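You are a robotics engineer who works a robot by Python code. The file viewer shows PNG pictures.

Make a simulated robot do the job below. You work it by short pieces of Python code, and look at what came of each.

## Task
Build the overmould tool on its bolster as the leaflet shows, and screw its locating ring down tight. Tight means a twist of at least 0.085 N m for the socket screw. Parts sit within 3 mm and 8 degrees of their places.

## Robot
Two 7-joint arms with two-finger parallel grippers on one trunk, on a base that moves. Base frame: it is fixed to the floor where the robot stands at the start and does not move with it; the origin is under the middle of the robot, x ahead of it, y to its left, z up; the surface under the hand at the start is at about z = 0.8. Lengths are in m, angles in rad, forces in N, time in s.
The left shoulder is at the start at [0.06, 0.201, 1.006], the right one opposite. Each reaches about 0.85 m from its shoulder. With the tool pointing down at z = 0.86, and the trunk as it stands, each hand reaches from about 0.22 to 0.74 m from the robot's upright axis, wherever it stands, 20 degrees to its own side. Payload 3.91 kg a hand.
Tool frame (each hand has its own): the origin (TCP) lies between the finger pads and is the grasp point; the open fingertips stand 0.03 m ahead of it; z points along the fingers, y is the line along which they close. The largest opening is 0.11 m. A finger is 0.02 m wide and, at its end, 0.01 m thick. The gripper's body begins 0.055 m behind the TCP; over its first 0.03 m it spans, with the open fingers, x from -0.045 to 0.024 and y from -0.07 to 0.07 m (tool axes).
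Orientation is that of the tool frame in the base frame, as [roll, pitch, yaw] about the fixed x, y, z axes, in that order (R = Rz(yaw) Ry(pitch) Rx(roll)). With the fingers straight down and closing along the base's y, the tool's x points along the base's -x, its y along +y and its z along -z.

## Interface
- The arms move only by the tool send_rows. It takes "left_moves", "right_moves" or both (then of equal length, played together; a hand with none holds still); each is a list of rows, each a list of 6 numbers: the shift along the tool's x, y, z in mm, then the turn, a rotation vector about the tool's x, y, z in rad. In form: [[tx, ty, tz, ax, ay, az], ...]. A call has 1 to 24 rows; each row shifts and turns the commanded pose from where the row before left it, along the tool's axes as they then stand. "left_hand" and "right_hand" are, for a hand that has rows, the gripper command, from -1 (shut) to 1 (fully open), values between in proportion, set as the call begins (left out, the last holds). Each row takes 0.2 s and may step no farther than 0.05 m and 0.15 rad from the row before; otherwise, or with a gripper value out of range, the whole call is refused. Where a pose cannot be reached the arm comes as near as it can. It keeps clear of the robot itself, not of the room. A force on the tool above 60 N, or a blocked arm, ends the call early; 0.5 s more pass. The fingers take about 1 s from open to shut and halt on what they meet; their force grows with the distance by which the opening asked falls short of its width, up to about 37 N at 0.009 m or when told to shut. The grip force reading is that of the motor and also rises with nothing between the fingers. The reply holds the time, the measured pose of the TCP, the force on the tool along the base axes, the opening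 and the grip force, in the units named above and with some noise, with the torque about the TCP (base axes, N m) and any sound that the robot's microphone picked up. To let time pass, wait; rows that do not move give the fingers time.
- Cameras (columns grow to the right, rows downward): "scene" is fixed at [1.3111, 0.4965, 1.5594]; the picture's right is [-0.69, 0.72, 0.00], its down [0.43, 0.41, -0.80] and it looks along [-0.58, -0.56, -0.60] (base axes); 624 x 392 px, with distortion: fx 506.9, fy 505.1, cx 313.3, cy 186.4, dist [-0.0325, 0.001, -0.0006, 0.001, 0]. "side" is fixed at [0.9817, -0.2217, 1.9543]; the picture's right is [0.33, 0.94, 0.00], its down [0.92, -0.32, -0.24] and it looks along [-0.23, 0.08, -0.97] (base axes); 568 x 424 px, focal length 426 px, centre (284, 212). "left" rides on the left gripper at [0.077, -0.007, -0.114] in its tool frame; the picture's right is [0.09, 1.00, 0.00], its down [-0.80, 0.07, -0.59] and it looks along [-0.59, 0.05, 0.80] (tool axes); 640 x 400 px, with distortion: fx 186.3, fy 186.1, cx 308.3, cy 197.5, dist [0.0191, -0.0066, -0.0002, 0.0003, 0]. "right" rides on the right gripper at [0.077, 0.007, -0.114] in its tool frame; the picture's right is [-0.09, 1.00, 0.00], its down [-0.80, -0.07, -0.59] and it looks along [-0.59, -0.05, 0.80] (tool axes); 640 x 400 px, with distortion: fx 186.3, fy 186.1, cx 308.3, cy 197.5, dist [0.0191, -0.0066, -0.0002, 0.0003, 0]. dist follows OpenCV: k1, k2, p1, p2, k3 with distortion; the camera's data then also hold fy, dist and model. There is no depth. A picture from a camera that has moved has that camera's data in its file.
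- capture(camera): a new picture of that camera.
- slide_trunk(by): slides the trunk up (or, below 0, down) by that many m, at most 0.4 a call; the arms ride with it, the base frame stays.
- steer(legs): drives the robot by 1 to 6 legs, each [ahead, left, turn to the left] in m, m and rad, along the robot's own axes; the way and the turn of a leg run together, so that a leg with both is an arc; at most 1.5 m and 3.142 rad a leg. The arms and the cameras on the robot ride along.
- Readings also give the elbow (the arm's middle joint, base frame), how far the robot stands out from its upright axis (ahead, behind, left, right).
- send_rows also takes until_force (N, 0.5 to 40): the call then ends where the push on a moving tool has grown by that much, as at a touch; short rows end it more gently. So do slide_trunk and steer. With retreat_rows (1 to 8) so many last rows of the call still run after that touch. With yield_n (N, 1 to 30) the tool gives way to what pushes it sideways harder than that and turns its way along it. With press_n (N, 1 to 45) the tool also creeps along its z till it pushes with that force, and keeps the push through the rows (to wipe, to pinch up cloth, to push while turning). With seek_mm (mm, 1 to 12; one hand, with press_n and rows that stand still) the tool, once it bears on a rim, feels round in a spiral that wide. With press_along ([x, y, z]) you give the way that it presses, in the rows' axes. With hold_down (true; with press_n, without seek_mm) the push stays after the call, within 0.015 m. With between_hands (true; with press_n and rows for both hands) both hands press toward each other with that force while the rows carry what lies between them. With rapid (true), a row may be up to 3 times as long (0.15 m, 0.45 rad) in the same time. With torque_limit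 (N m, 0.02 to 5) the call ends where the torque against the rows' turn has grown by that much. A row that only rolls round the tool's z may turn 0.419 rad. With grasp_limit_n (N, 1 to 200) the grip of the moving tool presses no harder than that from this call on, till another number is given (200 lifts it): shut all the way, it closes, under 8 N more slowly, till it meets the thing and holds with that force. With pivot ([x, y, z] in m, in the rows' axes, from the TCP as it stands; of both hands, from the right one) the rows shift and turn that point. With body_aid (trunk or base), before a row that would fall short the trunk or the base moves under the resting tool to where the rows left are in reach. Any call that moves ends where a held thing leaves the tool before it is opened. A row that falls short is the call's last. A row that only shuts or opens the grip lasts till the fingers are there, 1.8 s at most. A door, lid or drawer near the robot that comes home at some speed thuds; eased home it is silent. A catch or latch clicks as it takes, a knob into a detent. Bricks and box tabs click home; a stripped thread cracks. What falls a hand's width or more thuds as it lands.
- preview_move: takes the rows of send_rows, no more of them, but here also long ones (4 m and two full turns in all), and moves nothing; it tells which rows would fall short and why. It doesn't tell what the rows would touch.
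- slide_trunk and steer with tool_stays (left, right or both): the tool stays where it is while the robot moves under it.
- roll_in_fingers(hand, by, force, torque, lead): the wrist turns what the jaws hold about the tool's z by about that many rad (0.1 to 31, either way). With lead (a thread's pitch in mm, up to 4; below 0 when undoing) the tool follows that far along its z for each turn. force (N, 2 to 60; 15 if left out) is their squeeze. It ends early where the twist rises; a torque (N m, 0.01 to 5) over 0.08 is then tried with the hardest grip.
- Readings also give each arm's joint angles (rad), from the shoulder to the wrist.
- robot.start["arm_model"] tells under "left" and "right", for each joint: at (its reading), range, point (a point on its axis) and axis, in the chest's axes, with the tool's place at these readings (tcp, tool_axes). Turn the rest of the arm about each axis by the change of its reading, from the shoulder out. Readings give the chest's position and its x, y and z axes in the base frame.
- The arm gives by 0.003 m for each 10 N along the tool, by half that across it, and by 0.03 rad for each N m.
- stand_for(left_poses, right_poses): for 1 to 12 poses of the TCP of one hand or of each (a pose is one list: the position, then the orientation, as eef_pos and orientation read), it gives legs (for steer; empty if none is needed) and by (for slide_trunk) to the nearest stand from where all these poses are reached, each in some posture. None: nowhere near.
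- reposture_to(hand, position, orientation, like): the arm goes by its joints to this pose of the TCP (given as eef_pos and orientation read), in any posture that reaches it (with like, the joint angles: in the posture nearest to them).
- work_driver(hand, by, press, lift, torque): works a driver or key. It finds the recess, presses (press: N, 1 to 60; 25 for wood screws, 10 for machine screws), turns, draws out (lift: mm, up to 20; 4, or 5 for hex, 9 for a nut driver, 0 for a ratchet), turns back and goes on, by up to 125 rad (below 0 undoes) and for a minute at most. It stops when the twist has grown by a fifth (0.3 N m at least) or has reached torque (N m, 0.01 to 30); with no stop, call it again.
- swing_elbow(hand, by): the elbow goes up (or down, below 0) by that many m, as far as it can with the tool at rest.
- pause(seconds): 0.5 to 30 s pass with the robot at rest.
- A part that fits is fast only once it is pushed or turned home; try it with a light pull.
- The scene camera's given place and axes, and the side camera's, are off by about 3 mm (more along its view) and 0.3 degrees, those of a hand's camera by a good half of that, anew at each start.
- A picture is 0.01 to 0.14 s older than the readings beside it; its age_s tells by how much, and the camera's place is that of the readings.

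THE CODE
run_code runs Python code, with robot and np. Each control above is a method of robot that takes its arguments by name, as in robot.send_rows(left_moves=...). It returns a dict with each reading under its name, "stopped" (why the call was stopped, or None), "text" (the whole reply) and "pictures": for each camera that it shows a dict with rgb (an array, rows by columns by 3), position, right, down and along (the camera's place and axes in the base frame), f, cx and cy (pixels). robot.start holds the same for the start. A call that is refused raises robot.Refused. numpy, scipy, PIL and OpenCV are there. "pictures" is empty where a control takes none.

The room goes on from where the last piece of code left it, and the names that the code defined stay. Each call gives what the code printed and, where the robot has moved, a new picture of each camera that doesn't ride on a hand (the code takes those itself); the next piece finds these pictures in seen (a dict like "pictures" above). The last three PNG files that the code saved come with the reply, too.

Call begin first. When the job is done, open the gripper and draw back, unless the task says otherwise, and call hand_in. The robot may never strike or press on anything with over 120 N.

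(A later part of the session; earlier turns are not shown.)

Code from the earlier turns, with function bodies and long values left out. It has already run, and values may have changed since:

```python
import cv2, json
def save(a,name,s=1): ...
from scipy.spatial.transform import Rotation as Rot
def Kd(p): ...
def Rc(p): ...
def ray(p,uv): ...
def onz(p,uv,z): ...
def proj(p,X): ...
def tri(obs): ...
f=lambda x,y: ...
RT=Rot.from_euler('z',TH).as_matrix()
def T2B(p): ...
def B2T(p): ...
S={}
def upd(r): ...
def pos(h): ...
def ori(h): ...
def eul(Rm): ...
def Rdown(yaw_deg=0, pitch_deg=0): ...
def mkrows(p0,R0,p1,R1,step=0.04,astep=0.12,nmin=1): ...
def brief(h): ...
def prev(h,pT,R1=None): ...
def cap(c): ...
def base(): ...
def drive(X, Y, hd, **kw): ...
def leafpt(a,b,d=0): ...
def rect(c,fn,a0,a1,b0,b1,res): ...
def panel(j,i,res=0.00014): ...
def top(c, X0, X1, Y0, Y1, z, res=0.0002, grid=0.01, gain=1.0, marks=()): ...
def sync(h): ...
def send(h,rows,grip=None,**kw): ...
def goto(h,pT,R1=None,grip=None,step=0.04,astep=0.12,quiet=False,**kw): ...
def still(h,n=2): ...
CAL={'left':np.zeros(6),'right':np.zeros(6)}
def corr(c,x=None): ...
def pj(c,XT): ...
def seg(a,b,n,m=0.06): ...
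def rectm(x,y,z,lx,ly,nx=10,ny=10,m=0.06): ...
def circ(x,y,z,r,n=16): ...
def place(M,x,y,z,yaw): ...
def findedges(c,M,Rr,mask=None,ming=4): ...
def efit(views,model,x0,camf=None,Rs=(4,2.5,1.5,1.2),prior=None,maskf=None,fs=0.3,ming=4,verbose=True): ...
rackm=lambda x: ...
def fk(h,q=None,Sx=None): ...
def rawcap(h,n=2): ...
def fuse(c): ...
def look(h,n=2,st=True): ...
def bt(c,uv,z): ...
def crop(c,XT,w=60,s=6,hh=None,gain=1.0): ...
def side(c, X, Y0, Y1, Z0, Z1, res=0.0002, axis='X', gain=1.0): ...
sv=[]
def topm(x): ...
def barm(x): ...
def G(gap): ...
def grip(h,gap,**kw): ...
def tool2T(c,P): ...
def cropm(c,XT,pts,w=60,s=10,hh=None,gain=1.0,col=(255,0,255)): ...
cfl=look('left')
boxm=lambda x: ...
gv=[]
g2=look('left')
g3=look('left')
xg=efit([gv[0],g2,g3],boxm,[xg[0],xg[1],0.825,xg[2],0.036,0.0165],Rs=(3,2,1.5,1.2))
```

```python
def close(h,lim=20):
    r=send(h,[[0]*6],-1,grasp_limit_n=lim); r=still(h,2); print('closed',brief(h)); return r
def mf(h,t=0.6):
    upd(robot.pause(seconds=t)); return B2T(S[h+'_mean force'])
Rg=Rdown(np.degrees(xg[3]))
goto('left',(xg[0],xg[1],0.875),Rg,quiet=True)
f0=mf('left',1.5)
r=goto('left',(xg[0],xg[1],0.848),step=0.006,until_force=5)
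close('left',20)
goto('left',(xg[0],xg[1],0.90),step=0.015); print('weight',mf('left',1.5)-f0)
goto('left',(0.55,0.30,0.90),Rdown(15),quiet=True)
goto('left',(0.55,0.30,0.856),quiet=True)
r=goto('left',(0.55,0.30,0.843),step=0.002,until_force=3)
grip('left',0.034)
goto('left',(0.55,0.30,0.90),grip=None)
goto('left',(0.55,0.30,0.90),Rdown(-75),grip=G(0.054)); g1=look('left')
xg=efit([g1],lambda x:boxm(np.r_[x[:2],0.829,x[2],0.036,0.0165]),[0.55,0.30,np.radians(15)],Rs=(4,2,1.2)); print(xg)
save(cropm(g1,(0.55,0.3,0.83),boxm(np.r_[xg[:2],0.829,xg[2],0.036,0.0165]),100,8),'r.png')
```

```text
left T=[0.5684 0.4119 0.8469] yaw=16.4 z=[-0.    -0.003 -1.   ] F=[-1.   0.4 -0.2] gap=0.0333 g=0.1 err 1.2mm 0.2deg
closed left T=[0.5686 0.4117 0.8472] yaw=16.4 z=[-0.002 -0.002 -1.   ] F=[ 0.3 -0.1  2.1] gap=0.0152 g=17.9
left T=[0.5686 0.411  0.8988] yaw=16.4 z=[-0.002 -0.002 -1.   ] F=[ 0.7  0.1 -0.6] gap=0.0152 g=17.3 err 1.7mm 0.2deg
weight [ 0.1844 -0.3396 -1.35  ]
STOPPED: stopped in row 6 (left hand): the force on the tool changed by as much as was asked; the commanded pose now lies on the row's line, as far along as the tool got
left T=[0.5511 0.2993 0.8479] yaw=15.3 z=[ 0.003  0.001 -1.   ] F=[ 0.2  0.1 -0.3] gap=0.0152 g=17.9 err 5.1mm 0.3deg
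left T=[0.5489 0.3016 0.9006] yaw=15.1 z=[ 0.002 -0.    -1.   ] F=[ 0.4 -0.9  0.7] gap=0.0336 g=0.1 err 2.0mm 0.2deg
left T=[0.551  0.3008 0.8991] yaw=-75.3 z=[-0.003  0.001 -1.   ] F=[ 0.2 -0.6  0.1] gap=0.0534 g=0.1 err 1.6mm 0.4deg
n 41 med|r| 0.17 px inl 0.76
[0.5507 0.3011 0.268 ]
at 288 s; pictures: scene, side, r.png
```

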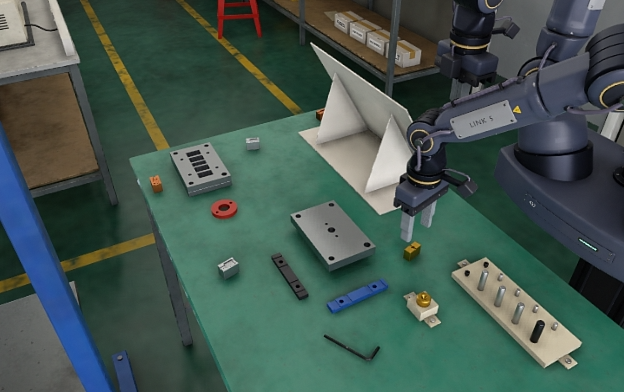

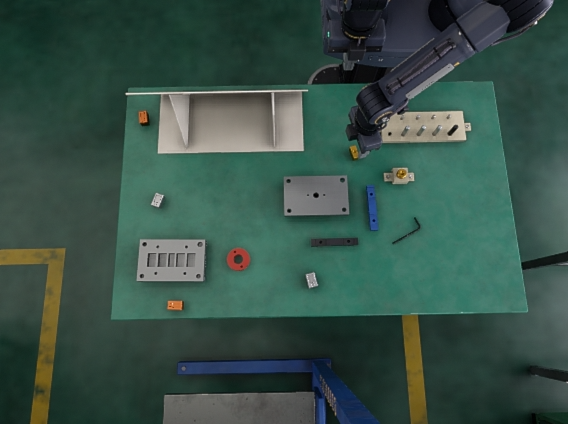

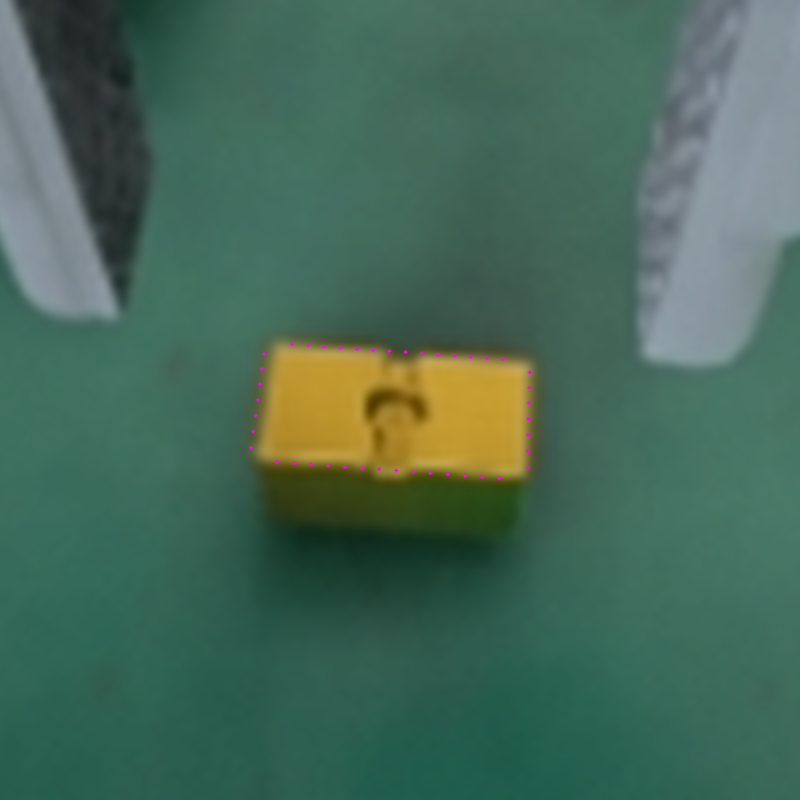

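```python
def boxfull(x,cams):
    # x,y,ztop,yaw,lx,ly ; adds bottom edges on z=0.8
    return place(np.vstack([rectm(0,0,0,x[4],x[5],14,7,0.1),rectm(0,0,0.8-x[2],x[4],x[5],14,7,0.1)]),*x[:4])
def vis_bottom(c,M):
    n=len(M)//2; cam=B2T(c['position']); cen=M[n:,:3].mean(0)
    nrm=np.c_[M[n:,4],-M[n:,3]]; nrm*=np.sign(((M[n:,:2]-cen[:2])*nrm).sum(1))[:,None]
    return np.r_[np.ones(n,bool),((cam[:2]-M[n:,:2])*nrm).sum(1)>0.02]
goto('left',(0.55,0.30,0.875),quiet=True); g2=look('left')
goto('left',(0.54,0.335,0.875),quiet=True); g3=look('left')
x=efit([g1,g2,g3],lambda x:boxfull(x,0),[xg[0],xg[1],0.829,xg[2],0.036,0.016],maskf=vis_bottom,Rs=(3,2,1.5,1.2)); print(x*1000)
xg=x
save(np.hstack([cropm(c,xg[:3],boxfull(xg,0),70,7) for c in [g1,g2,g3]]),'r.png')
```

```text
n 159 med|r| 0.22 px inl 0.92
[550.4185 298.6573 824.7428 268.0801  35.8298  16.5783]
at 290 s; pictures: scene, side, r.png
```

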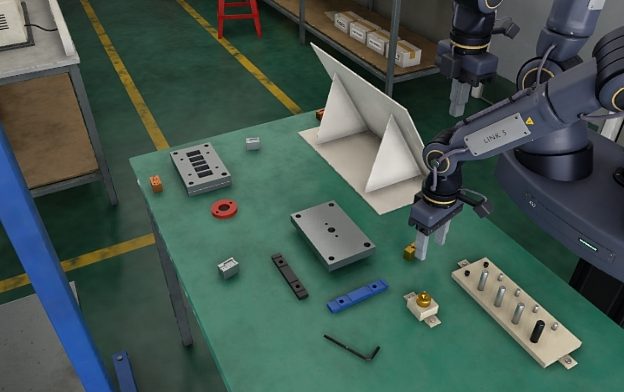

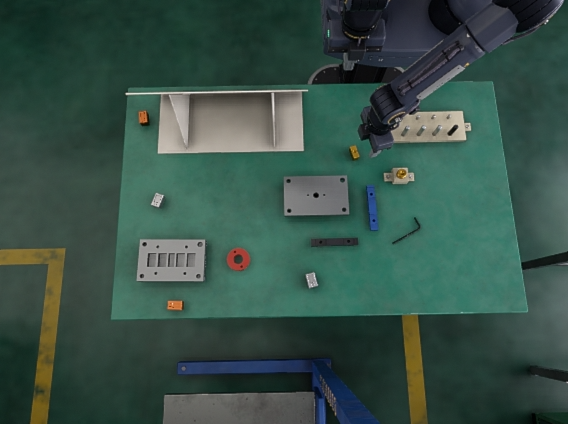

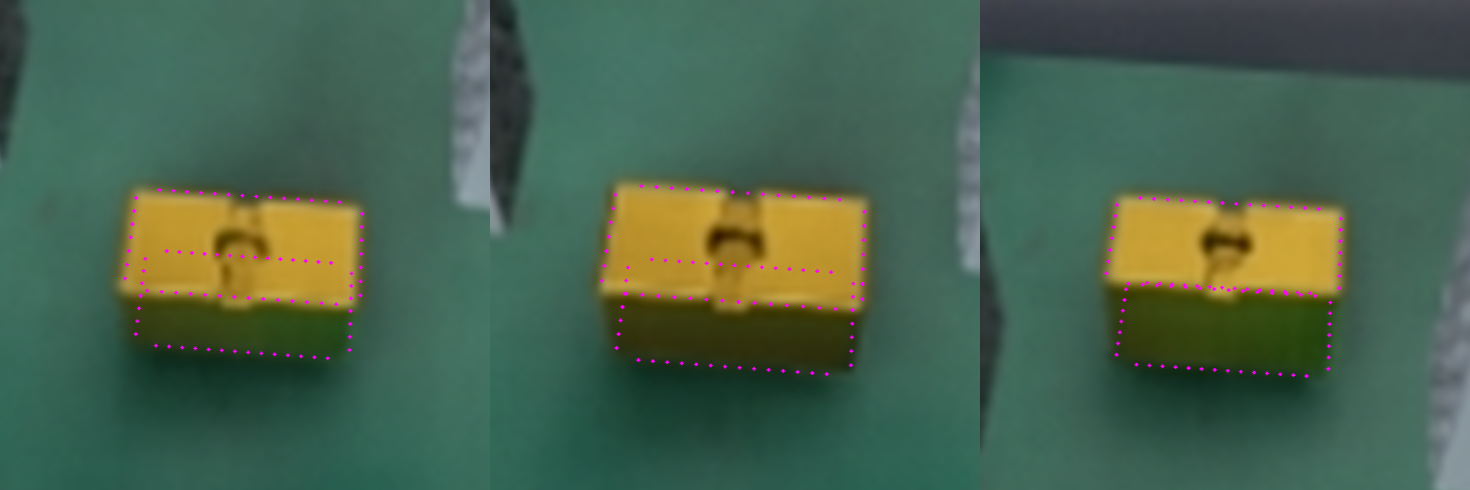

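```python
HELD={}
def inhand(c,pT,yaw):
    # pose of a part (origin pT, yaw in the table frame) in the tool frame
    return c['tR'].T@(T2B(pT)-c['tp']), c['tR'].T@RT@Rot.from_euler('z',yaw).as_matrix()
Rg=Rdown(np.degrees(xg[3])-90)
goto('left',(xg[0],xg[1],0.87),Rg,quiet=True)
r=goto('left',(xg[0],xg[1],0.848),step=0.006,until_force=5)
close('left',25); c=look('left')
x=efit([c],lambda x:boxfull(np.r_[x[:2],0.825,x[2],xg[4:]],0),[xg[0],xg[1],xg[3]],maskf=vis_bottom,Rs=(3,2,1.2))
HELD['left']=inhand(c,(x[0],x[1],0.825),x[2]); print(x,HELD['left'])
im1=cropm(c,xg[:3],boxfull(np.r_[x[:2],0.825,x[2],xg[4:]],0),80,8)
goto('left',(xg[0],xg[1],0.93),step=0.02); c2=look('left')
def heldpts(c,h,M): 
    t,Rm=HELD[h]; return tool2T(c,M[:,:3]@Rm.T+t)
gm=np.vstack([rectm(0,0,0,xg[4],xg[5]),rectm(0,0,-0.025,xg[4],xg[5])])
P=heldpts(c2,'left',gm)
save(np.hstack([im1,cropm(c2,P[:40].mean(0),P,80,8)]),'r.png')
```

```text
left T=[0.5511 0.2993 0.8491] yaw=-74.6 z=[-0.002  0.001 -1.   ] F=[ 0.3 -0.7 -0.4] gap=0.0534 g=0.0 err 1.4mm 0.1deg
closed left T=[0.5507 0.2996 0.8494] yaw=-74.6 z=[ 0.003  0.002 -1.   ] F=[0.2 1.3 0.9] gap=0.0356 g=21.9
n 50 med|r| 0.15 px inl 0.86
[0.5515 0.2978 0.2619] (array([-0.0016,  0.0006,  0.0241]), array([[-0.006 ,  1.    ,  0.0006],
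       [ 1.    ,  0.006 ,  0.003 ],
       [ 0.003 ,  0.0006, -1.    ]]))
left T=[0.5499 0.2993 0.9296] yaw=-74.6 z=[ 0.003  0.001 -1.   ] F=[-0.2  0.3 -0.4] gap=0.0356 g=21.5 err 0.9mm 0.2deg
at 296 s; pictures: scene, side, r.png
```

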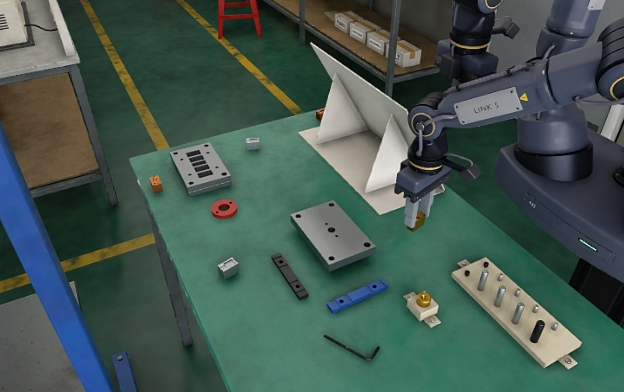

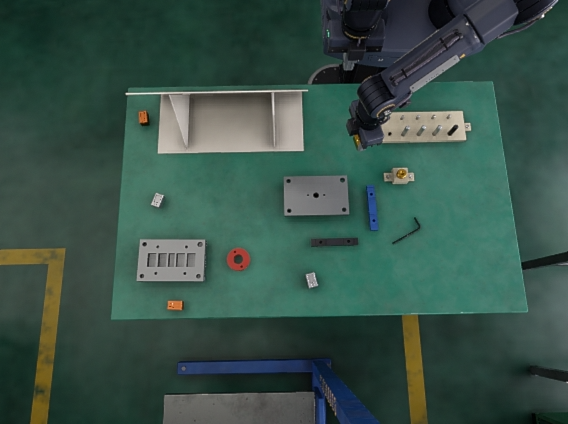

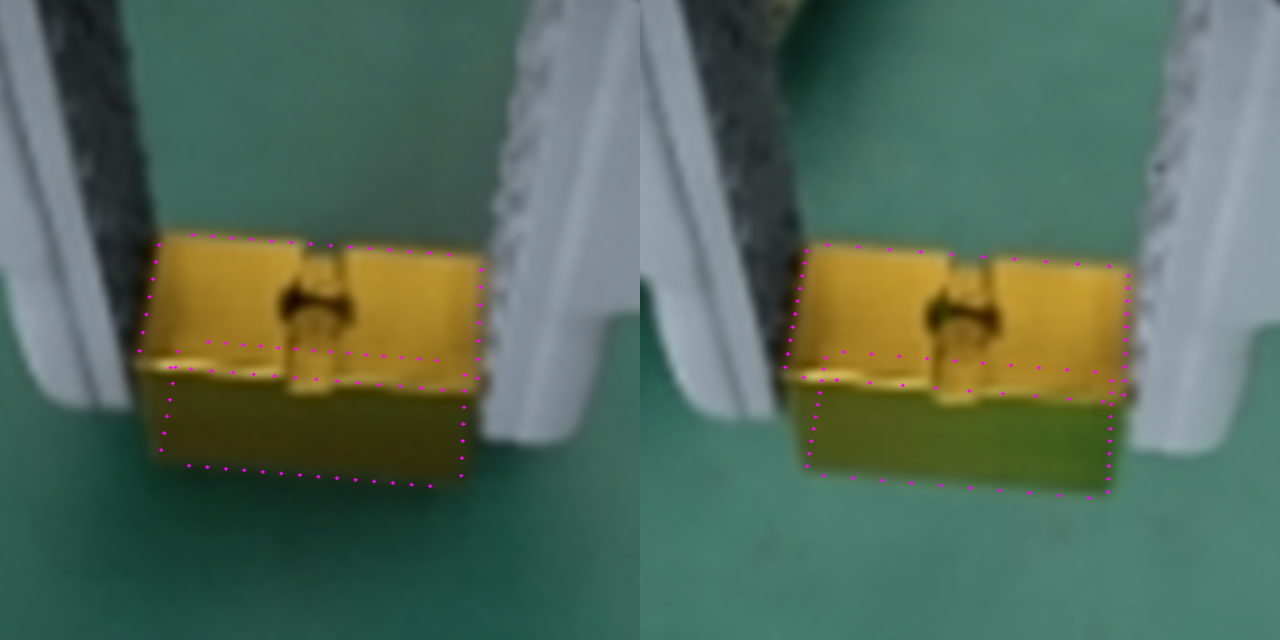

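```python
def rel(ah,le,z):
    b=base(); a=np.radians(b[2]); return np.array([b[0]+ah*np.cos(a)-le*np.sin(a),b[1]+ah*np.sin(a)+le*np.cos(a),z])
def tuck(h,z=1.15):
    p=B2T(pos(h))
    if p[2]<0.98: goto(h,(p[0],p[1],0.98),quiet=True)
    goto(h,rel(0.36,0.2 if h=='left' else -0.2,z),Rdown(base()[2]),quiet=True)
def legs(way):
    b=base(); L=[]
    for X,Y,hd in way:
        a=np.radians(b[2]); d=np.array([X-b[0],Y-b[1]]); t=np.radians((hd-b[2]+180)%360-180)
        if np.linalg.norm(d)>0.004: L.append([float(d@[np.cos(a),np.sin(a)]),float(d@[-np.sin(a),np.cos(a)]),0.])
        if abs(t)>0.008: L.append([0.,0.,float(t)])
        b=np.array([X,Y,hd])
    if not L: return
    r=upd(robot.steer(legs=L)); sync('left'); sync('right')
    print('base',base().round(3),'stopped',r['stopped'])
    if r['stopped']: raise RuntimeError(r['text'])
    return r
tuck('left'); tuck('right'); grip('right',0.06)
print(S['stands out'],S['left_elbow'],S['right_elbow'])
legs([(-0.15,0.45,0),(-0.15,-0.72,0)])
legs([(-0.15,-0.75,90)])
legs([(0.45,-0.75,90)])
print(S['stands out'])
```

```text
[0.41, 0.287, 0.382, 0.287] [0.4343, 0.6577, 1.4278] [0.254, 0.1726, 1.4433]
base [-0.144 -0.71   0.012] stopped None
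base [-0.151 -0.749 89.107] stopped None
base [ 0.432 -0.755 89.393] stopped None
[0.41, 0.287, 0.381, 0.287]
at 318 s; pictures: scene, side
```

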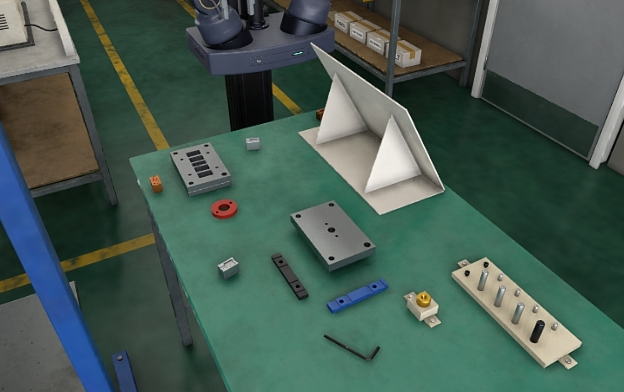

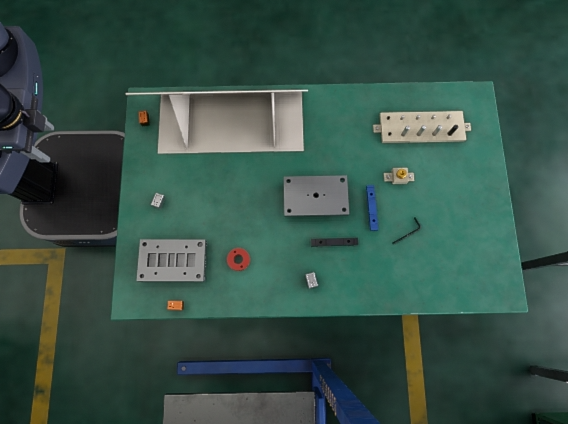

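```python
s=seen['side']
for n,uv,z in [('colfront',(54,180),0.22),('back',(21,185),0.22),('sideL',(75,132),0.22),('sideR',(75,239),0.22)]: print(n,bt(s,uv,z)-np.r_[base()[:2],0])
print(B2T(tri([(seen['side'],(37,88)),(seen['scene'],(298,52))])[0]),base())
goto('left',rel(0.30,0.3,1.15),quiet=True)
goto('right',(0.47,-0.38,1.1),Rdown(90),quiet=True)
goto('right',(0.43,-0.35,0.92),Rdown(90)); o1=look('right')
goto('right',(0.43,-0.335,0.90),Rdown(90,0)); o2=look('right')
save(o2['rgb'][::-1,::-1],'r.png',2)
save(np.hstack([top(c,0.385,0.465,-0.35,-0.25,0.825,0.00013) for c in (o1,o2)]),'t.png')
```

```text
colfront [-0.0197 -0.1245  0.22  ]
back [ 0.0001 -0.2628  0.22  ]
sideL [-0.2404 -0.0566  0.22  ]
sideR [ 0.2387 -0.0093  0.22  ]
[ 0.3875 -0.5609  0.9207] [ 0.4319 -0.7549 89.3932]
right T=[ 0.4308 -0.3503  0.9205] yaw=89.7 z=[ 0.001 -0.001 -1.   ] F=[-0.8  0.3 -0.3] gap=0.0602 g=0.1 err 1.0mm 0.3deg
right T=[ 0.4308 -0.3362  0.9015] yaw=89.7 z=[-0.001 -0.001 -1.   ] F=[ 0.4  0.3 -0.3] gap=0.0602 g=0.1 err 2.1mm 0.3deg
at 324 s; pictures: scene, side, r.png, t.png
```

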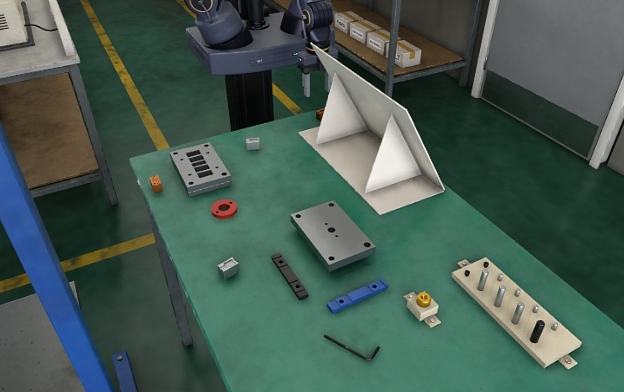

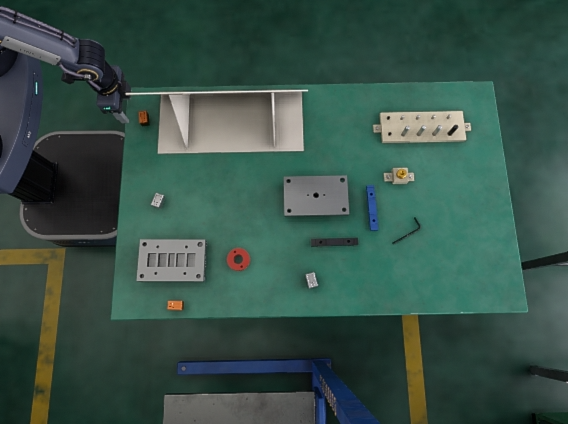

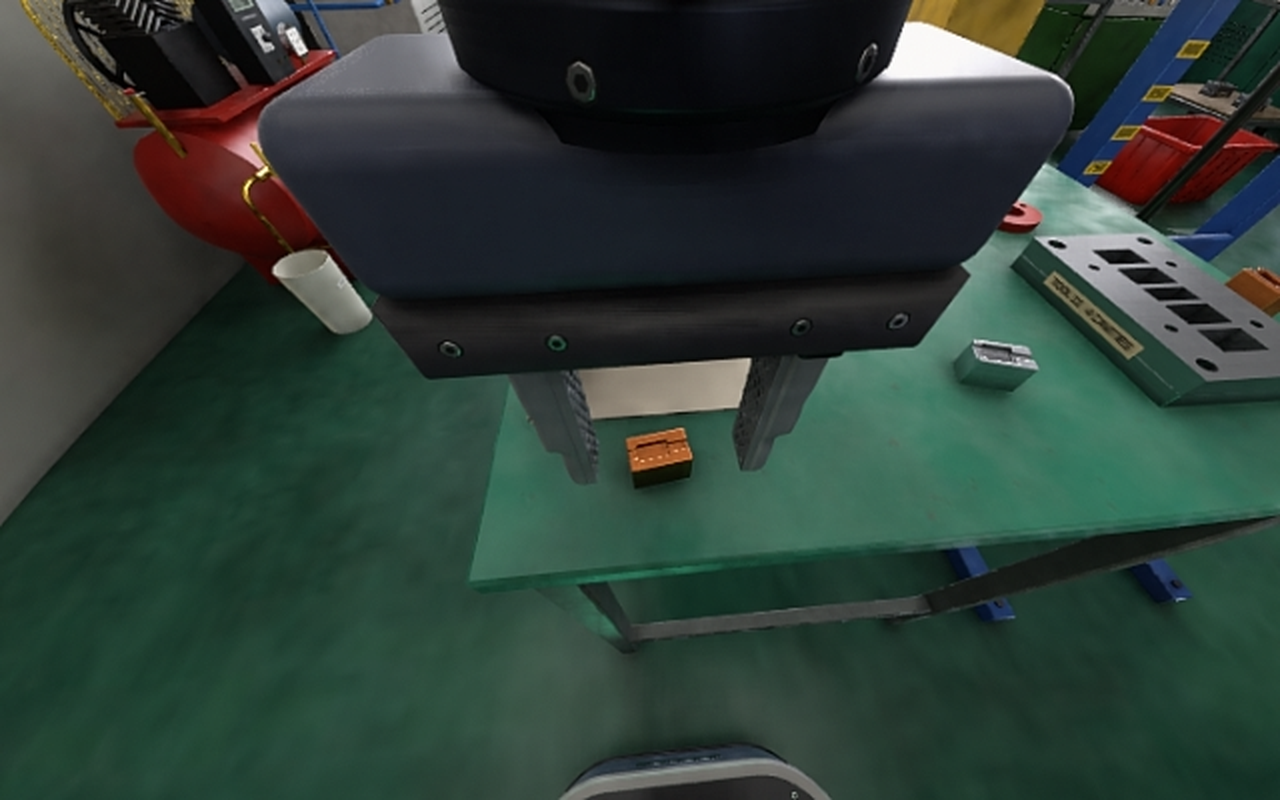

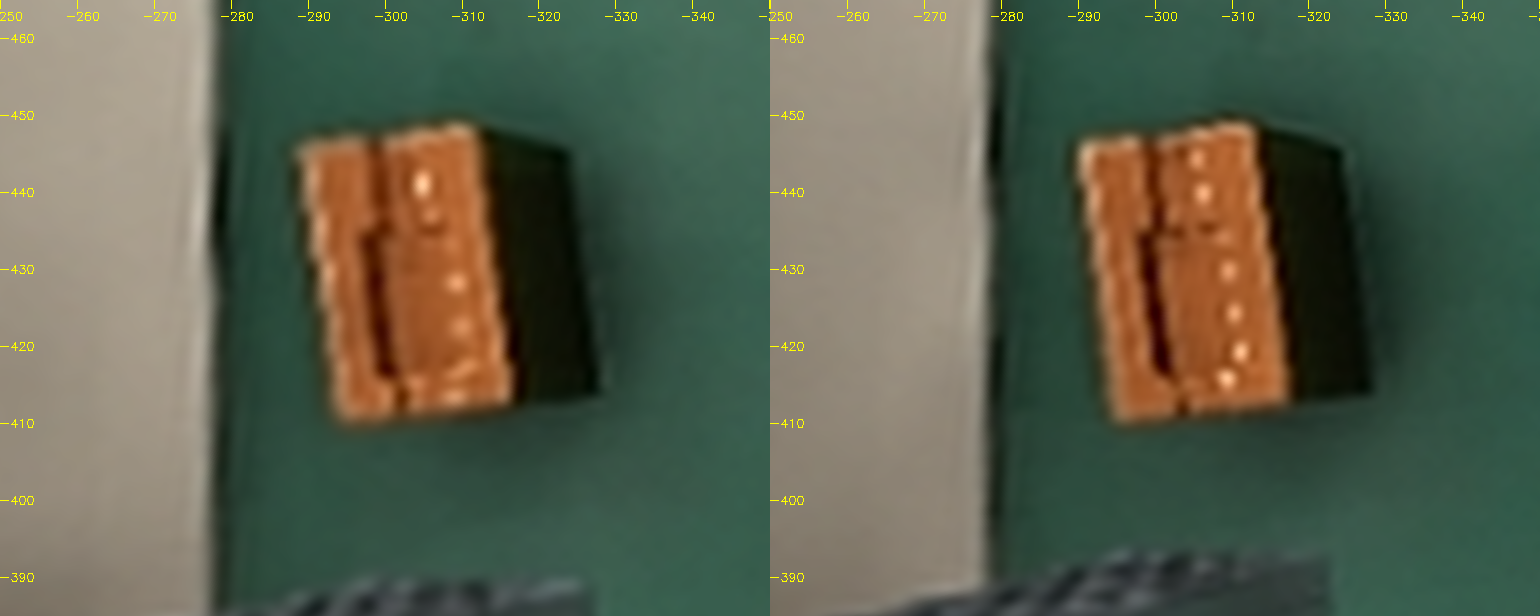

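```python
x=efit([o1,o2],lambda x:boxfull(x,0),[0.430,-0.303,0.825,np.radians(7),0.0365,0.0225],maskf=vis_bottom,Rs=(3,2,1.5,1.2)); print(x*1000)
xo=x; Rg=Rdown(90+np.degrees(x[3]),20)
def tipat(pT,Rm,back=0.0): return np.array(pT,float)-B2T(Rm[:,2])*(0.03+back)
pt=np.array([x[0],x[1],0.814])+B2T(Rg[:,2]*[1,1,0])*0.006
goto('right',tipat(pt,Rg,0.05),Rg,grip=G(0.054)); c=look('right')
x=efit([c],lambda x:boxfull(np.r_[x[:2],xo[2],x[2],xo[4:]],0),[xo[0],xo[1],xo[3]],maskf=vis_bottom,Rs=(3,2,1.2)); print(x)
assert np.linalg.norm(x[:2]-xo[:2])<0.003
r=goto('right',tipat(pt,Rg),step=0.008,until_force=5)
assert not r['stopped']
close('right',20); c=look('right')
goto('right',tipat(pt,Rg)+[0,-0.01,0.03],step=0.015,quiet=True)
goto('right',tipat(pt,Rg)+[0.02,-0.04,0.06])
save(np.hstack([crop(c,(xo[0],xo[1],0.82),90,8),crop(look('right'),B2T(pos('right')+ori('right')[:,2]*0.025),90,8)]),'r.png')
```

```text
n 112 med|r| 0.26 px inl 0.92
[ 429.6745 -303.4007  824.9839  131.2955   36.4963   23.0457]
right T=[ 0.4338 -0.3287  0.8904] yaw=98.0 z=[-0.045  0.341 -0.939] F=[0.  0.2 0.4] gap=0.0544 g=0.2 err 1.5mm 0.5deg
n 56 med|r| 0.13 px inl 1.00
[ 0.4295 -0.3031  0.1307]
right T=[ 0.4308 -0.312   0.8457] yaw=97.8 z=[-0.043  0.34  -0.939] F=[0.4 0.9 0.4] gap=0.0544 g=0.1 err 3.5mm 0.4deg
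closed right T=[ 0.431  -0.3116  0.8455] yaw=97.7 z=[-0.044  0.337 -0.94 ] F=[ 0.9  0.6 -0.1] gap=0.0357 g=18.4
right T=[ 0.4513 -0.3525  0.9039] yaw=97.7 z=[-0.044  0.337 -0.94 ] F=[-0.3 -0.2 -1.3] gap=0.0357 g=18.3 err 2.0mm 0.3deg
at 332 s; pictures: scene, side, r.png
```

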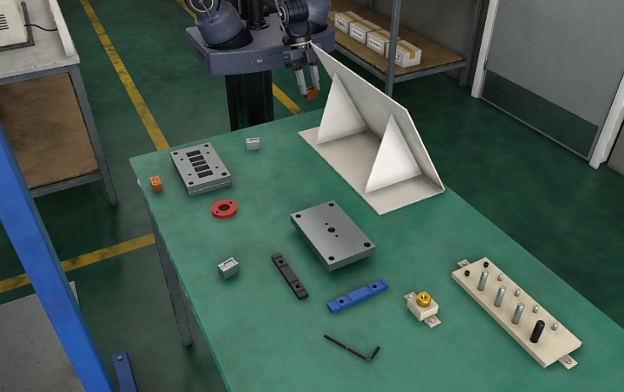

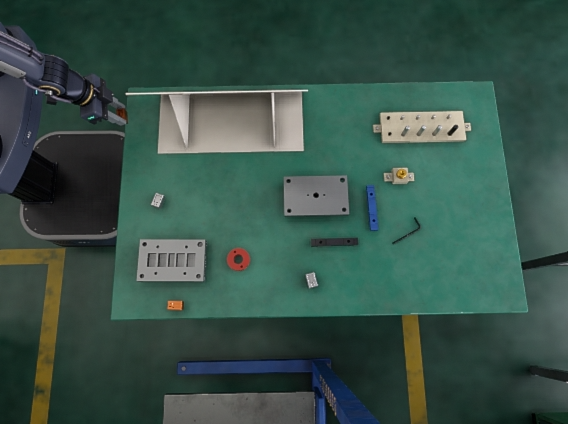

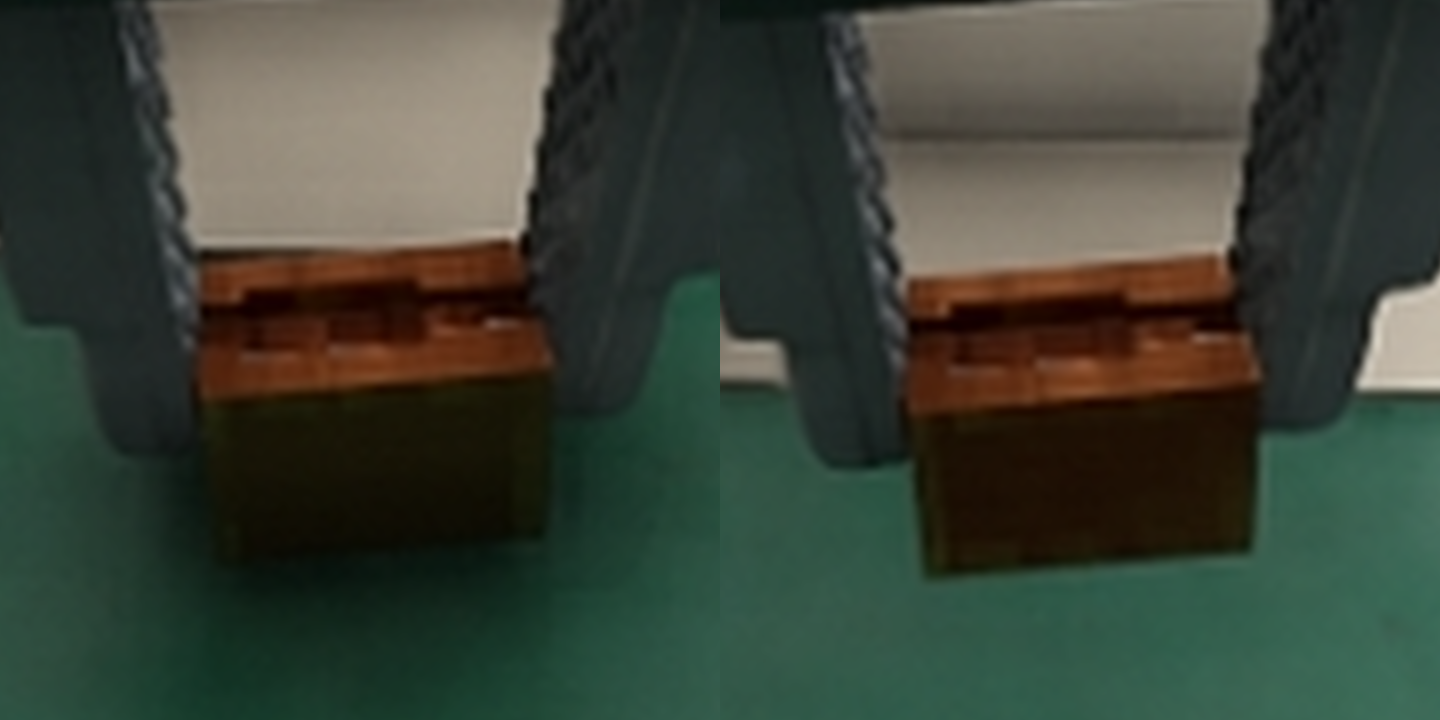

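```python
goto('right',(0.60,-0.40,1.0),quiet=True)
legs([(0.78,-0.73,90)]); legs([(0.78,-0.645,90)])
print(brief('right')); print(brief('left'))
Rp=Rdown(180,20)
off=tipat(pt,Rg)-np.array([xo[0],xo[1],0]); off=Rot.from_euler('z',180-90-np.degrees(xo[3]),degrees=True).apply(off)
tp=np.array([0.72,-0.10,0])+off
goto('right',(0.80,-0.2,0.96),Rdown(135,20),quiet=True)
goto('right',tp+[0,0,0.06],Rp,quiet=True)
goto('right',tp+[0,0,0.01],Rp,quiet=True)
goto('right',tp+[0,0,-0.005],step=0.002,until_force=3)
grip('right',0.056)
goto('right',tp+[0,0,0.07],quiet=True)
goto('right',(0.72,-0.04,0.885),Rdown(90),quiet=True); oa=look('right',4)
bv=[]
goto('right',(0.80,-0.10,0.93),Rdown(90),grip=1,quiet=True)
for p,yw in [((0.845,-0.10,0.90),90),((0.845,-0.15,0.90),90),((0.845,-0.20,0.90),90),((0.89,-0.21,0.90),0),((0.85,-0.21,0.92),0),((0.80,-0.21,0.90),180),((0.845,-0.21,0.93),180)]:
    goto('right',p,Rdown(yw),quiet=True); bv.append(look('right'))
save(top(bv[1],0.78,0.91,-0.31,-0.10,0.83,0.00014),'t.png')
save(top(oa,0.69,0.75,-0.135,-0.065,0.825,0.0001),'t2.png')
```

```text
base [ 0.786 -0.727 90.367] stopped None
base [ 0.782 -0.643 90.768] stopped None
right T=[ 0.9393 -0.2894  1.0017] yaw=98.9 z=[-0.052  0.337 -0.94 ] F=[ 0.1  0.6 -3.1] gap=0.0357 g=18.2
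left T=[ 0.4736 -0.3501  1.1473] yaw=90.6 z=[-0.002 -0.007 -1.   ] F=[-0.4 -0.5 -1.3] gap=0.0356 g=21.2
STOPPED: stopped in row 6 (right hand): the force on the tool changed by as much as was asked; the commanded pose now lies on the row's line, as far along as the tool got
right T=[ 0.7288 -0.0985  0.8447] yaw=179.8 z=[-0.342 -0.001 -0.94 ] F=[ 0.2 -0.5 -1.5] gap=0.0357 g=18.0 err 7.7mm 0.2deg
at 366 s; pictures: scene, side, t.png, t2.png
```

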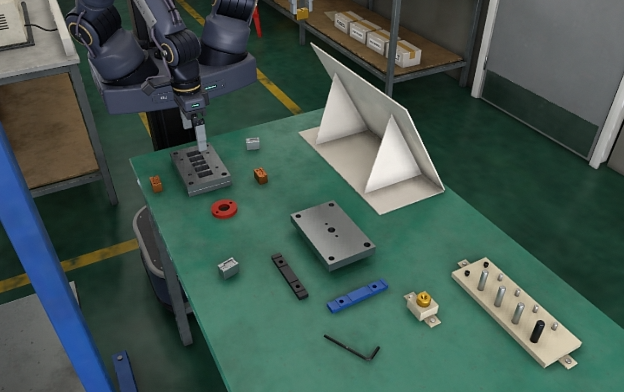

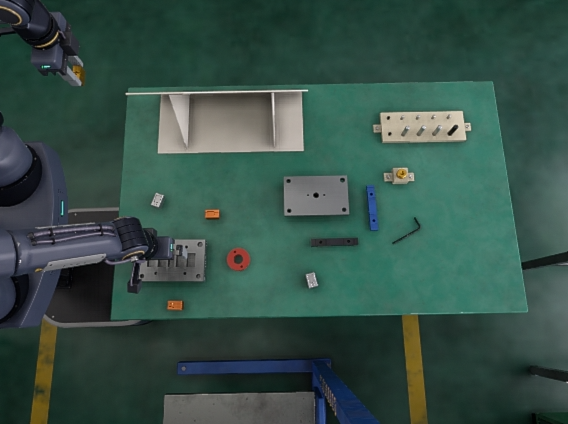

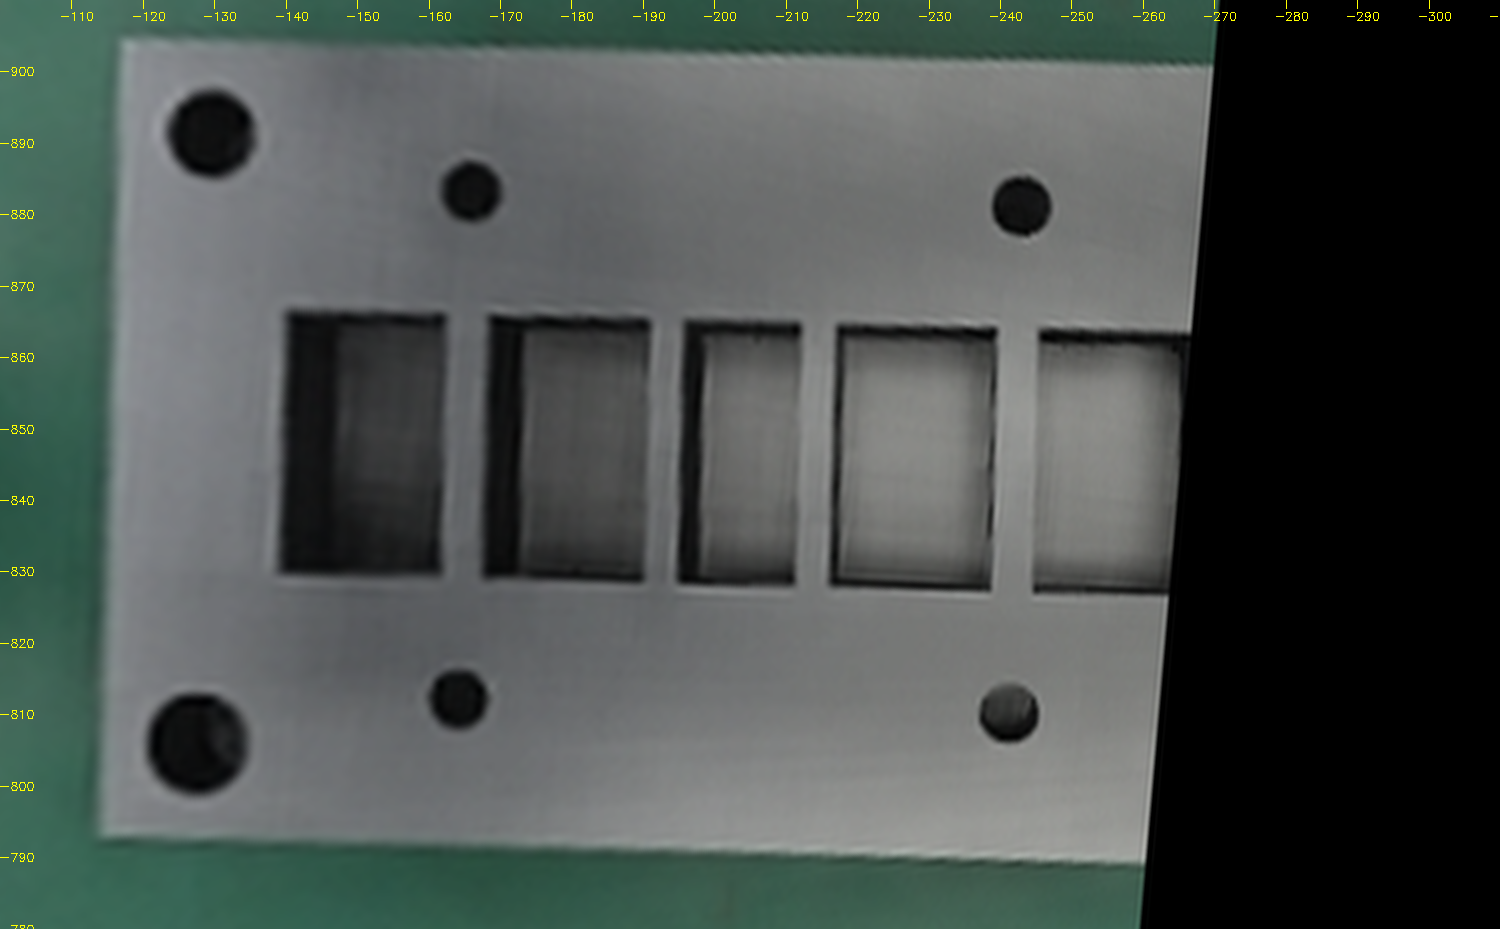

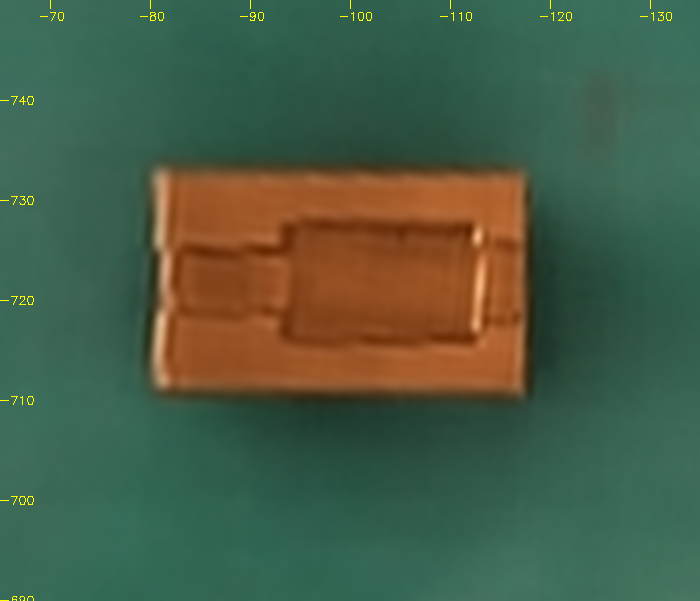

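```python
def bolm_full(x):
    lx,ly,hx,hy,r1,r2,dx,dy,rd,pl,pw,gw,p1,p2=x[4:18]
    M=[rectm(0,0,0,lx,ly,14,20),circ(hx,hy,0,r1),circ(hx,-hy,0,r1),circ(-hx,-hy,0,r1),circ(-hx,hy,0,r2)]
    M+=[circ(a*dx,b*dy,0,rd,12) for a in(1,-1) for b in(1,-1)]
    M+=[rectm(0,y,0,pl,w,8,5,0.12) for y,w in((p2,pw),(p1,pw),(0,gw),(-p1,pw),(-p2,pw))]
    return place(np.vstack(M),*x[:4])
xB=efit(bv,bolm_full,[0.8465,-0.2035,0.829,-0.024,0.11,0.174,0.042,0.074,0.0062,0.0072,0.035,0.038,0.0042,0.0365,0.0225,0.0165,0.024,0.052],Rs=(4,3,2,1.5,1.2)); print(xB*1000)
for c in bv:
    y=efit([c],lambda y:bolm_full(np.r_[y,xB[4:]]),xB[:4],Rs=(2.5,1.5,1.2)); print((y-xB[:4])*1000)
save(np.hstack([cropm(c,xB[:3],bolm_full(xB),150,5,150) for c in (bv[2],bv[3])]),'r.png')
```

```text
n 1864 med|r| 0.24 px inl 0.91
[ 846.2284 -203.5165  830.1691  -25.6122  111.7775  176.2535   42.591    74.8807    6.1195    7.0203   35.4769   38.4704    4.0366   36.9848
   22.7152   16.5449   24.2671   52.5902]
n 171 med|r| 0.08 px inl 1.00
[-0.2221 -1.26   -0.1626  0.5905]
n 250 med|r| 0.09 px inl 1.00
[ 0.3787 -0.0671  0.0747  0.0005]
n 310 med|r| 0.09 px inl 1.00
[0.1049 0.1326 0.4066 0.8426]
n 307 med|r| 0.13 px inl 0.99
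[-0.2177  0.2644  0.1831  0.3477]
n 300 med|r| 0.12 px inl 0.99
[-0.0255 -0.1612 -1.4777 -0.051 ]
n 310 med|r| 0.15 px inl 1.00
[ 0.2417 -0.339   0.57    0.5142]
n 304 med|r| 0.11 px inl 1.00
[-0.3205 -0.1725 -0.1698 -0.0504]
at 366 s; pictures: r.png
```

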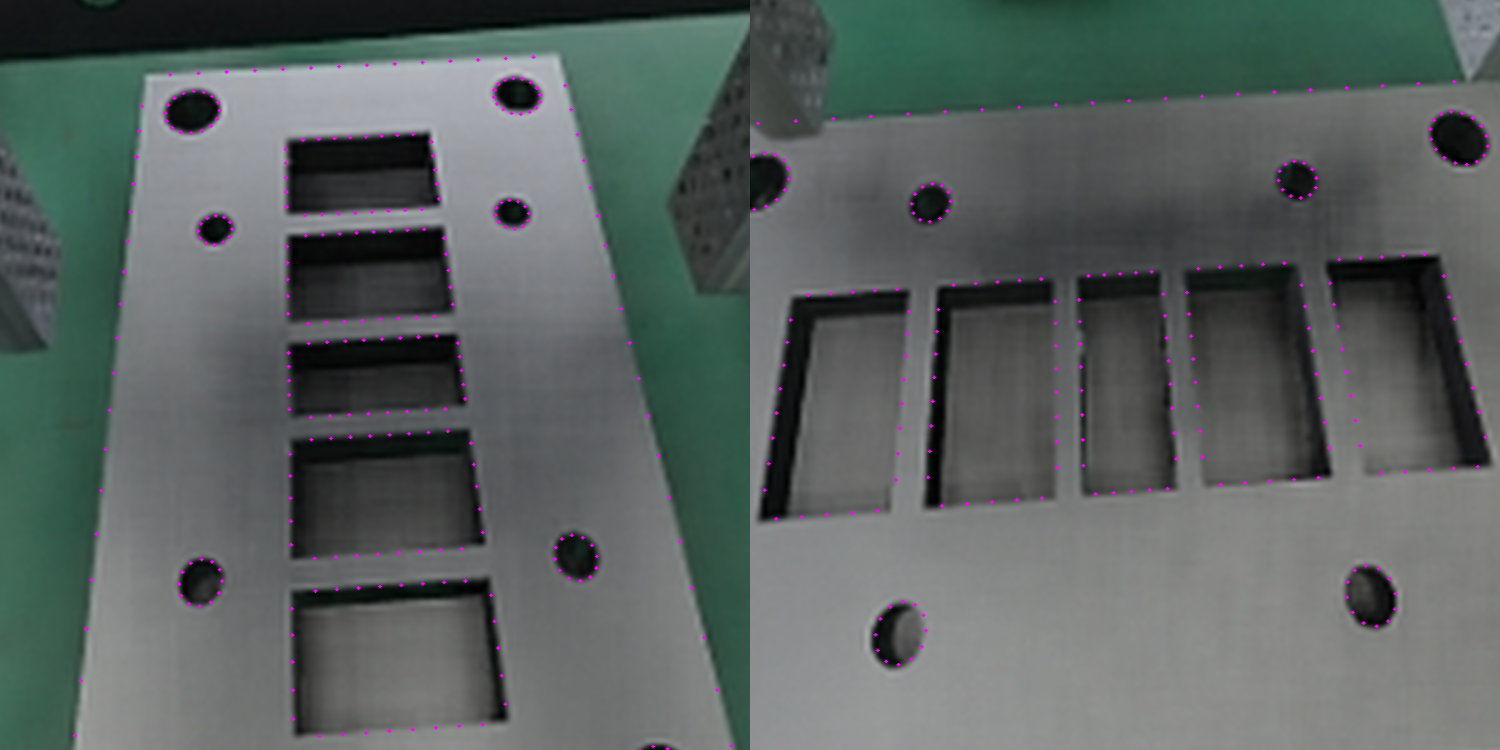

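```python
BD=np.array([0.1104,0.1742,0.042,0.074,0.00605,0.00695,0.035,0.038,0.004,0.0365,0.02244,0.01634,0.024,0.052])
POCK={'wL':0.052,'oL':0.024,'g':0.0,'oR':-0.024,'wR':-0.052}
BOL=np.array([0.8462,-0.2035,0.8324,-0.0256])
placed=[]   # occluders in the bolster frame: (cx,cy,lx,ly,z0,z1)
def boxpts(cx,cy,lx,ly,z0,z1): return np.array([(cx+a*lx/2,cy+b*ly/2,z) for a in(1,-1) for b in(1,-1) for z in(z0,z1)])
def B2(P,b=None):
    b=BOL if b is None else b; return np.atleast_2d(P)@Rot.from_euler('z',b[3]).as_matrix().T+b[:3]
def fingerhulls(c):
    g=c['gap']/2; H=[]
    for s in(1,-1):
        H.append(tool2T(c,np.vstack([boxpts(0,s*(g+0.005),0.02,0.01,0.0,0.03),boxpts(0,s*(g+0.008),0.022,0.016,-0.06,0.012)])))
    H.append(tool2T(c,boxpts(-0.01,0,0.07,0.16,-0.09,-0.055)))
    return H
def hullmask(c,M,hulls,margin=2.0):
    uv=pj(c,M[:,:3]); ok=np.ones(len(M),bool)
    for H in hulls:
        poly=cv2.convexHull(pj(c,H).astype(np.float32))
        ok&=np.array([cv2.pointPolygonTest(poly,(float(u),float(v)),True)<-margin for u,v in uv])
    return ok
HBOX={}
def occl(c,b):
    H=fingerhulls(c)+[B2(boxpts(*p),b) for p in placed]
    h=c['h']
    if HELD.get(h) is not None and h in HBOX: H.append(heldpts(c,h,HBOX[h]))
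    return H
def fitbol(c,Rs=(3,2,1.2),verbose=False,b0=None):
    b0=BOL if b0 is None else b0
    return efit([c],lambda y:bolm_full(np.r_[y,BD]),b0,Rs=Rs,maskf=lambda cc,M:hullmask(cc,M,occl(cc,b0)),verbose=verbose)
goto('right',(0.812,-0.203,0.90),Rdown(90),grip=-1,quiet=True)
goto('right',(0.812,-0.203,0.872),quiet=True)
r=goto('right',(0.812,-0.203,0.854),step=0.0015,until_force=2.5)
c=look('right',st=False); b=fitbol(c,verbose=True); print(b,B2T(c['tp']),'tip above top',B2T(c['tp'])[2]-0.03-b[2],B2T(fk('right')[0]))
goto('right',(0.812,-0.203,0.92),quiet=True)
print([ (fitbol(c)*1000).round(1) for c in bv])
```

```text
STOPPED: stopped in row 13 (right hand): the force on the tool changed by as much as was asked; the commanded pose now lies on the row's line, as far along as the tool got
right T=[ 0.8126 -0.2045  0.8601] yaw=90.1 z=[ 0.004  0.004 -1.   ] F=[ 0.2 -0.2  1.9] gap=0.0 g=25.4 err 6.3mm 0.3deg
n 199 med|r| 0.11 px inl 1.00
[ 0.8463 -0.2045  0.8325 -0.0248] [ 0.8122 -0.2044  0.86  ] tip above top -0.002486485316482434 [ 0.8134 -0.2054  0.8602]
[array([ 845.9, -204.5,  832.4,  -25. ]), array([ 846.5, -203.9,  832.5,  -25.5]), array([ 846.2, -204.3,  832.9,  -24.7]), array([ 845.6, -203.2,  832.6,  -25.4]), array([ 845.3, -203.7,  831.2,  -25.8]), array([ 846.9, -204. ,  833. ,  -25.2]), array([ 846.9, -203.9,  832.7,  -25.7])]
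at 375 s; pictures: scene, side
```

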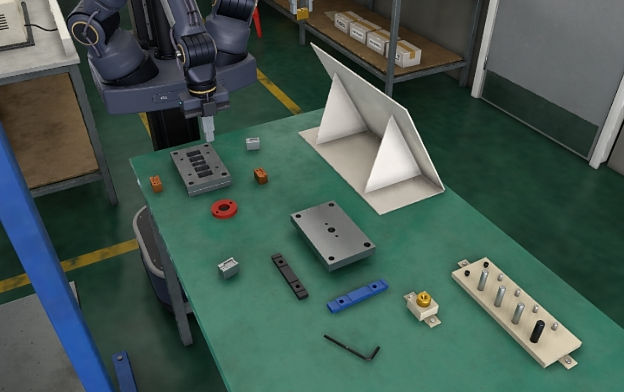

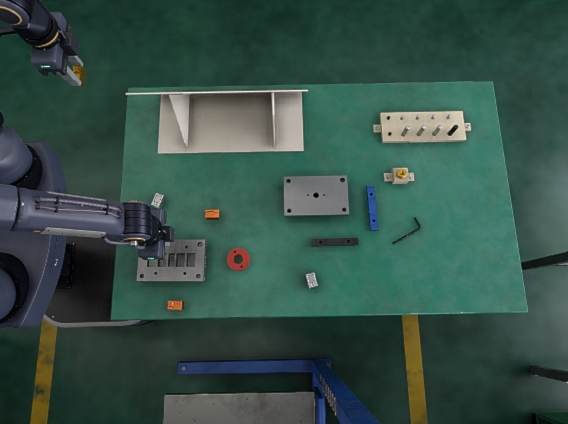

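```python
def rawlook(h): still(h,1); return fuse(rawcap(h,2))
calR3=[]
grip('right',0.11)
for p,yw in [((0.77,-0.16,0.90),90),((0.92,-0.16,0.90),90),((0.92,-0.12,0.90),90),((0.77,-0.12,0.90),90),((0.77,-0.20,0.93),90),((0.92,-0.20,0.93),90),((0.845,-0.18,0.885),90),((0.845,-0.18,1.0),90),
             ((0.88,-0.12,0.90),0),((0.88,-0.29,0.90),0),((0.91,-0.29,0.90),0),((0.91,-0.12,0.90),0),((0.87,-0.2,0.885),0),((0.87,-0.2,0.98),0),((0.81,-0.12,0.90),180),((0.81,-0.29,0.90),180),((0.78,-0.29,0.90),180),((0.78,-0.12,0.90),180),((0.82,-0.2,0.885),180),((0.82,-0.2,0.98),180)]:
    goto('right',p,Rdown(yw),quiet=True); calR3.append(rawlook('right'))
goto('right',(0.95,-0.25,1.0),Rdown(90),quiet=True); goto('right',rel(0.33,-0.3,1.12),Rdown(90))
HBOX['left']=boxpts(0,0,0.036,0.0165,-0.025,0)
calL3=[]
goto('left',(0.68,-0.33,1.1),Rdown(90),quiet=True)
for p,yw in [((0.77,-0.16,0.92),90),((0.90,-0.16,0.92),90),((0.90,-0.12,0.92),90),((0.77,-0.12,0.92),90),((0.77,-0.20,0.94),90),((0.90,-0.20,0.94),90),((0.845,-0.18,0.905),90),((0.845,-0.18,1.0),90),
             ((0.88,-0.12,0.92),0),((0.88,-0.28,0.92),0),((0.91,-0.28,0.92),0),((0.91,-0.12,0.92),0),((0.87,-0.2,0.905),0),((0.87,-0.2,0.98),0),((0.81,-0.12,0.92),175),((0.81,-0.28,0.92),175),((0.78,-0.28,0.92),175),((0.78,-0.12,0.92),175),((0.82,-0.2,0.905),175),((0.82,-0.2,0.98),175)]:
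    goto('left',p,Rdown(yw),quiet=True); calL3.append(rawlook('left'))
goto('left',(0.72,-0.3,1.05),Rdown(90),quiet=True); goto('left',(0.60,-0.35,1.15),Rdown(90))
def bol_scaled(x,s): 
    M=bolm_full(np.r_[0,0,0,0,BD]); M[:,:2]*=s; return place(M,*x)
for h,cs in(('right',calR3),('left',calL3)):
    mk=lambda cc,M:hullmask(cc,M,occl(cc,BOL))
    x=efit(cs,lambda x:bol_scaled([x[0],x[1],0.830,x[2]],1+x[3]),np.r_[0.8463,-0.2038,-0.025,0.01,CAL[h]],camf=lambda x,i,c:corr(c,x[4:]),Rs=(3,2,2),fs=0.7,maskf=mk)
    print(h,x[:4],x[4:]*1000,'old',CAL[h]*1000)
```

```text
right T=[ 1.0774 -0.3104  1.1193] yaw=90.1 z=[-0.006 -0.004 -1.   ] F=[-0.3 -0.3  0.1] gap=0.1099 g=0.1 err 1.2mm 0.4deg
left T=[ 0.6001 -0.3523  1.1511] yaw=90.2 z=[-0.004  0.002 -1.   ] F=[-0.5 -0.5 -1.3] gap=0.0356 g=21.2 err 2.6mm 0.3deg
n 5472 med|r| 0.30 px inl 0.78
right [ 0.8465 -0.2036 -0.0218 -0.0024] [ 1.6098 -0.4596 -3.9488 -4.3859  4.5328  0.219 ] old [ 1.9132  1.4172 -6.4297 -1.018   2.5996  3.3272]
n 5338 med|r| 0.27 px inl 0.84
left [ 0.8469 -0.2037 -0.0216 -0.002 ] [-1.2099 -1.0961 -0.8811 -2.3706 -0.0739  0.757 ] old [-1.0114  0.3519 -2.587  -0.0452 -0.9697  1.8512]
at 461 s; pictures: scene, side
```

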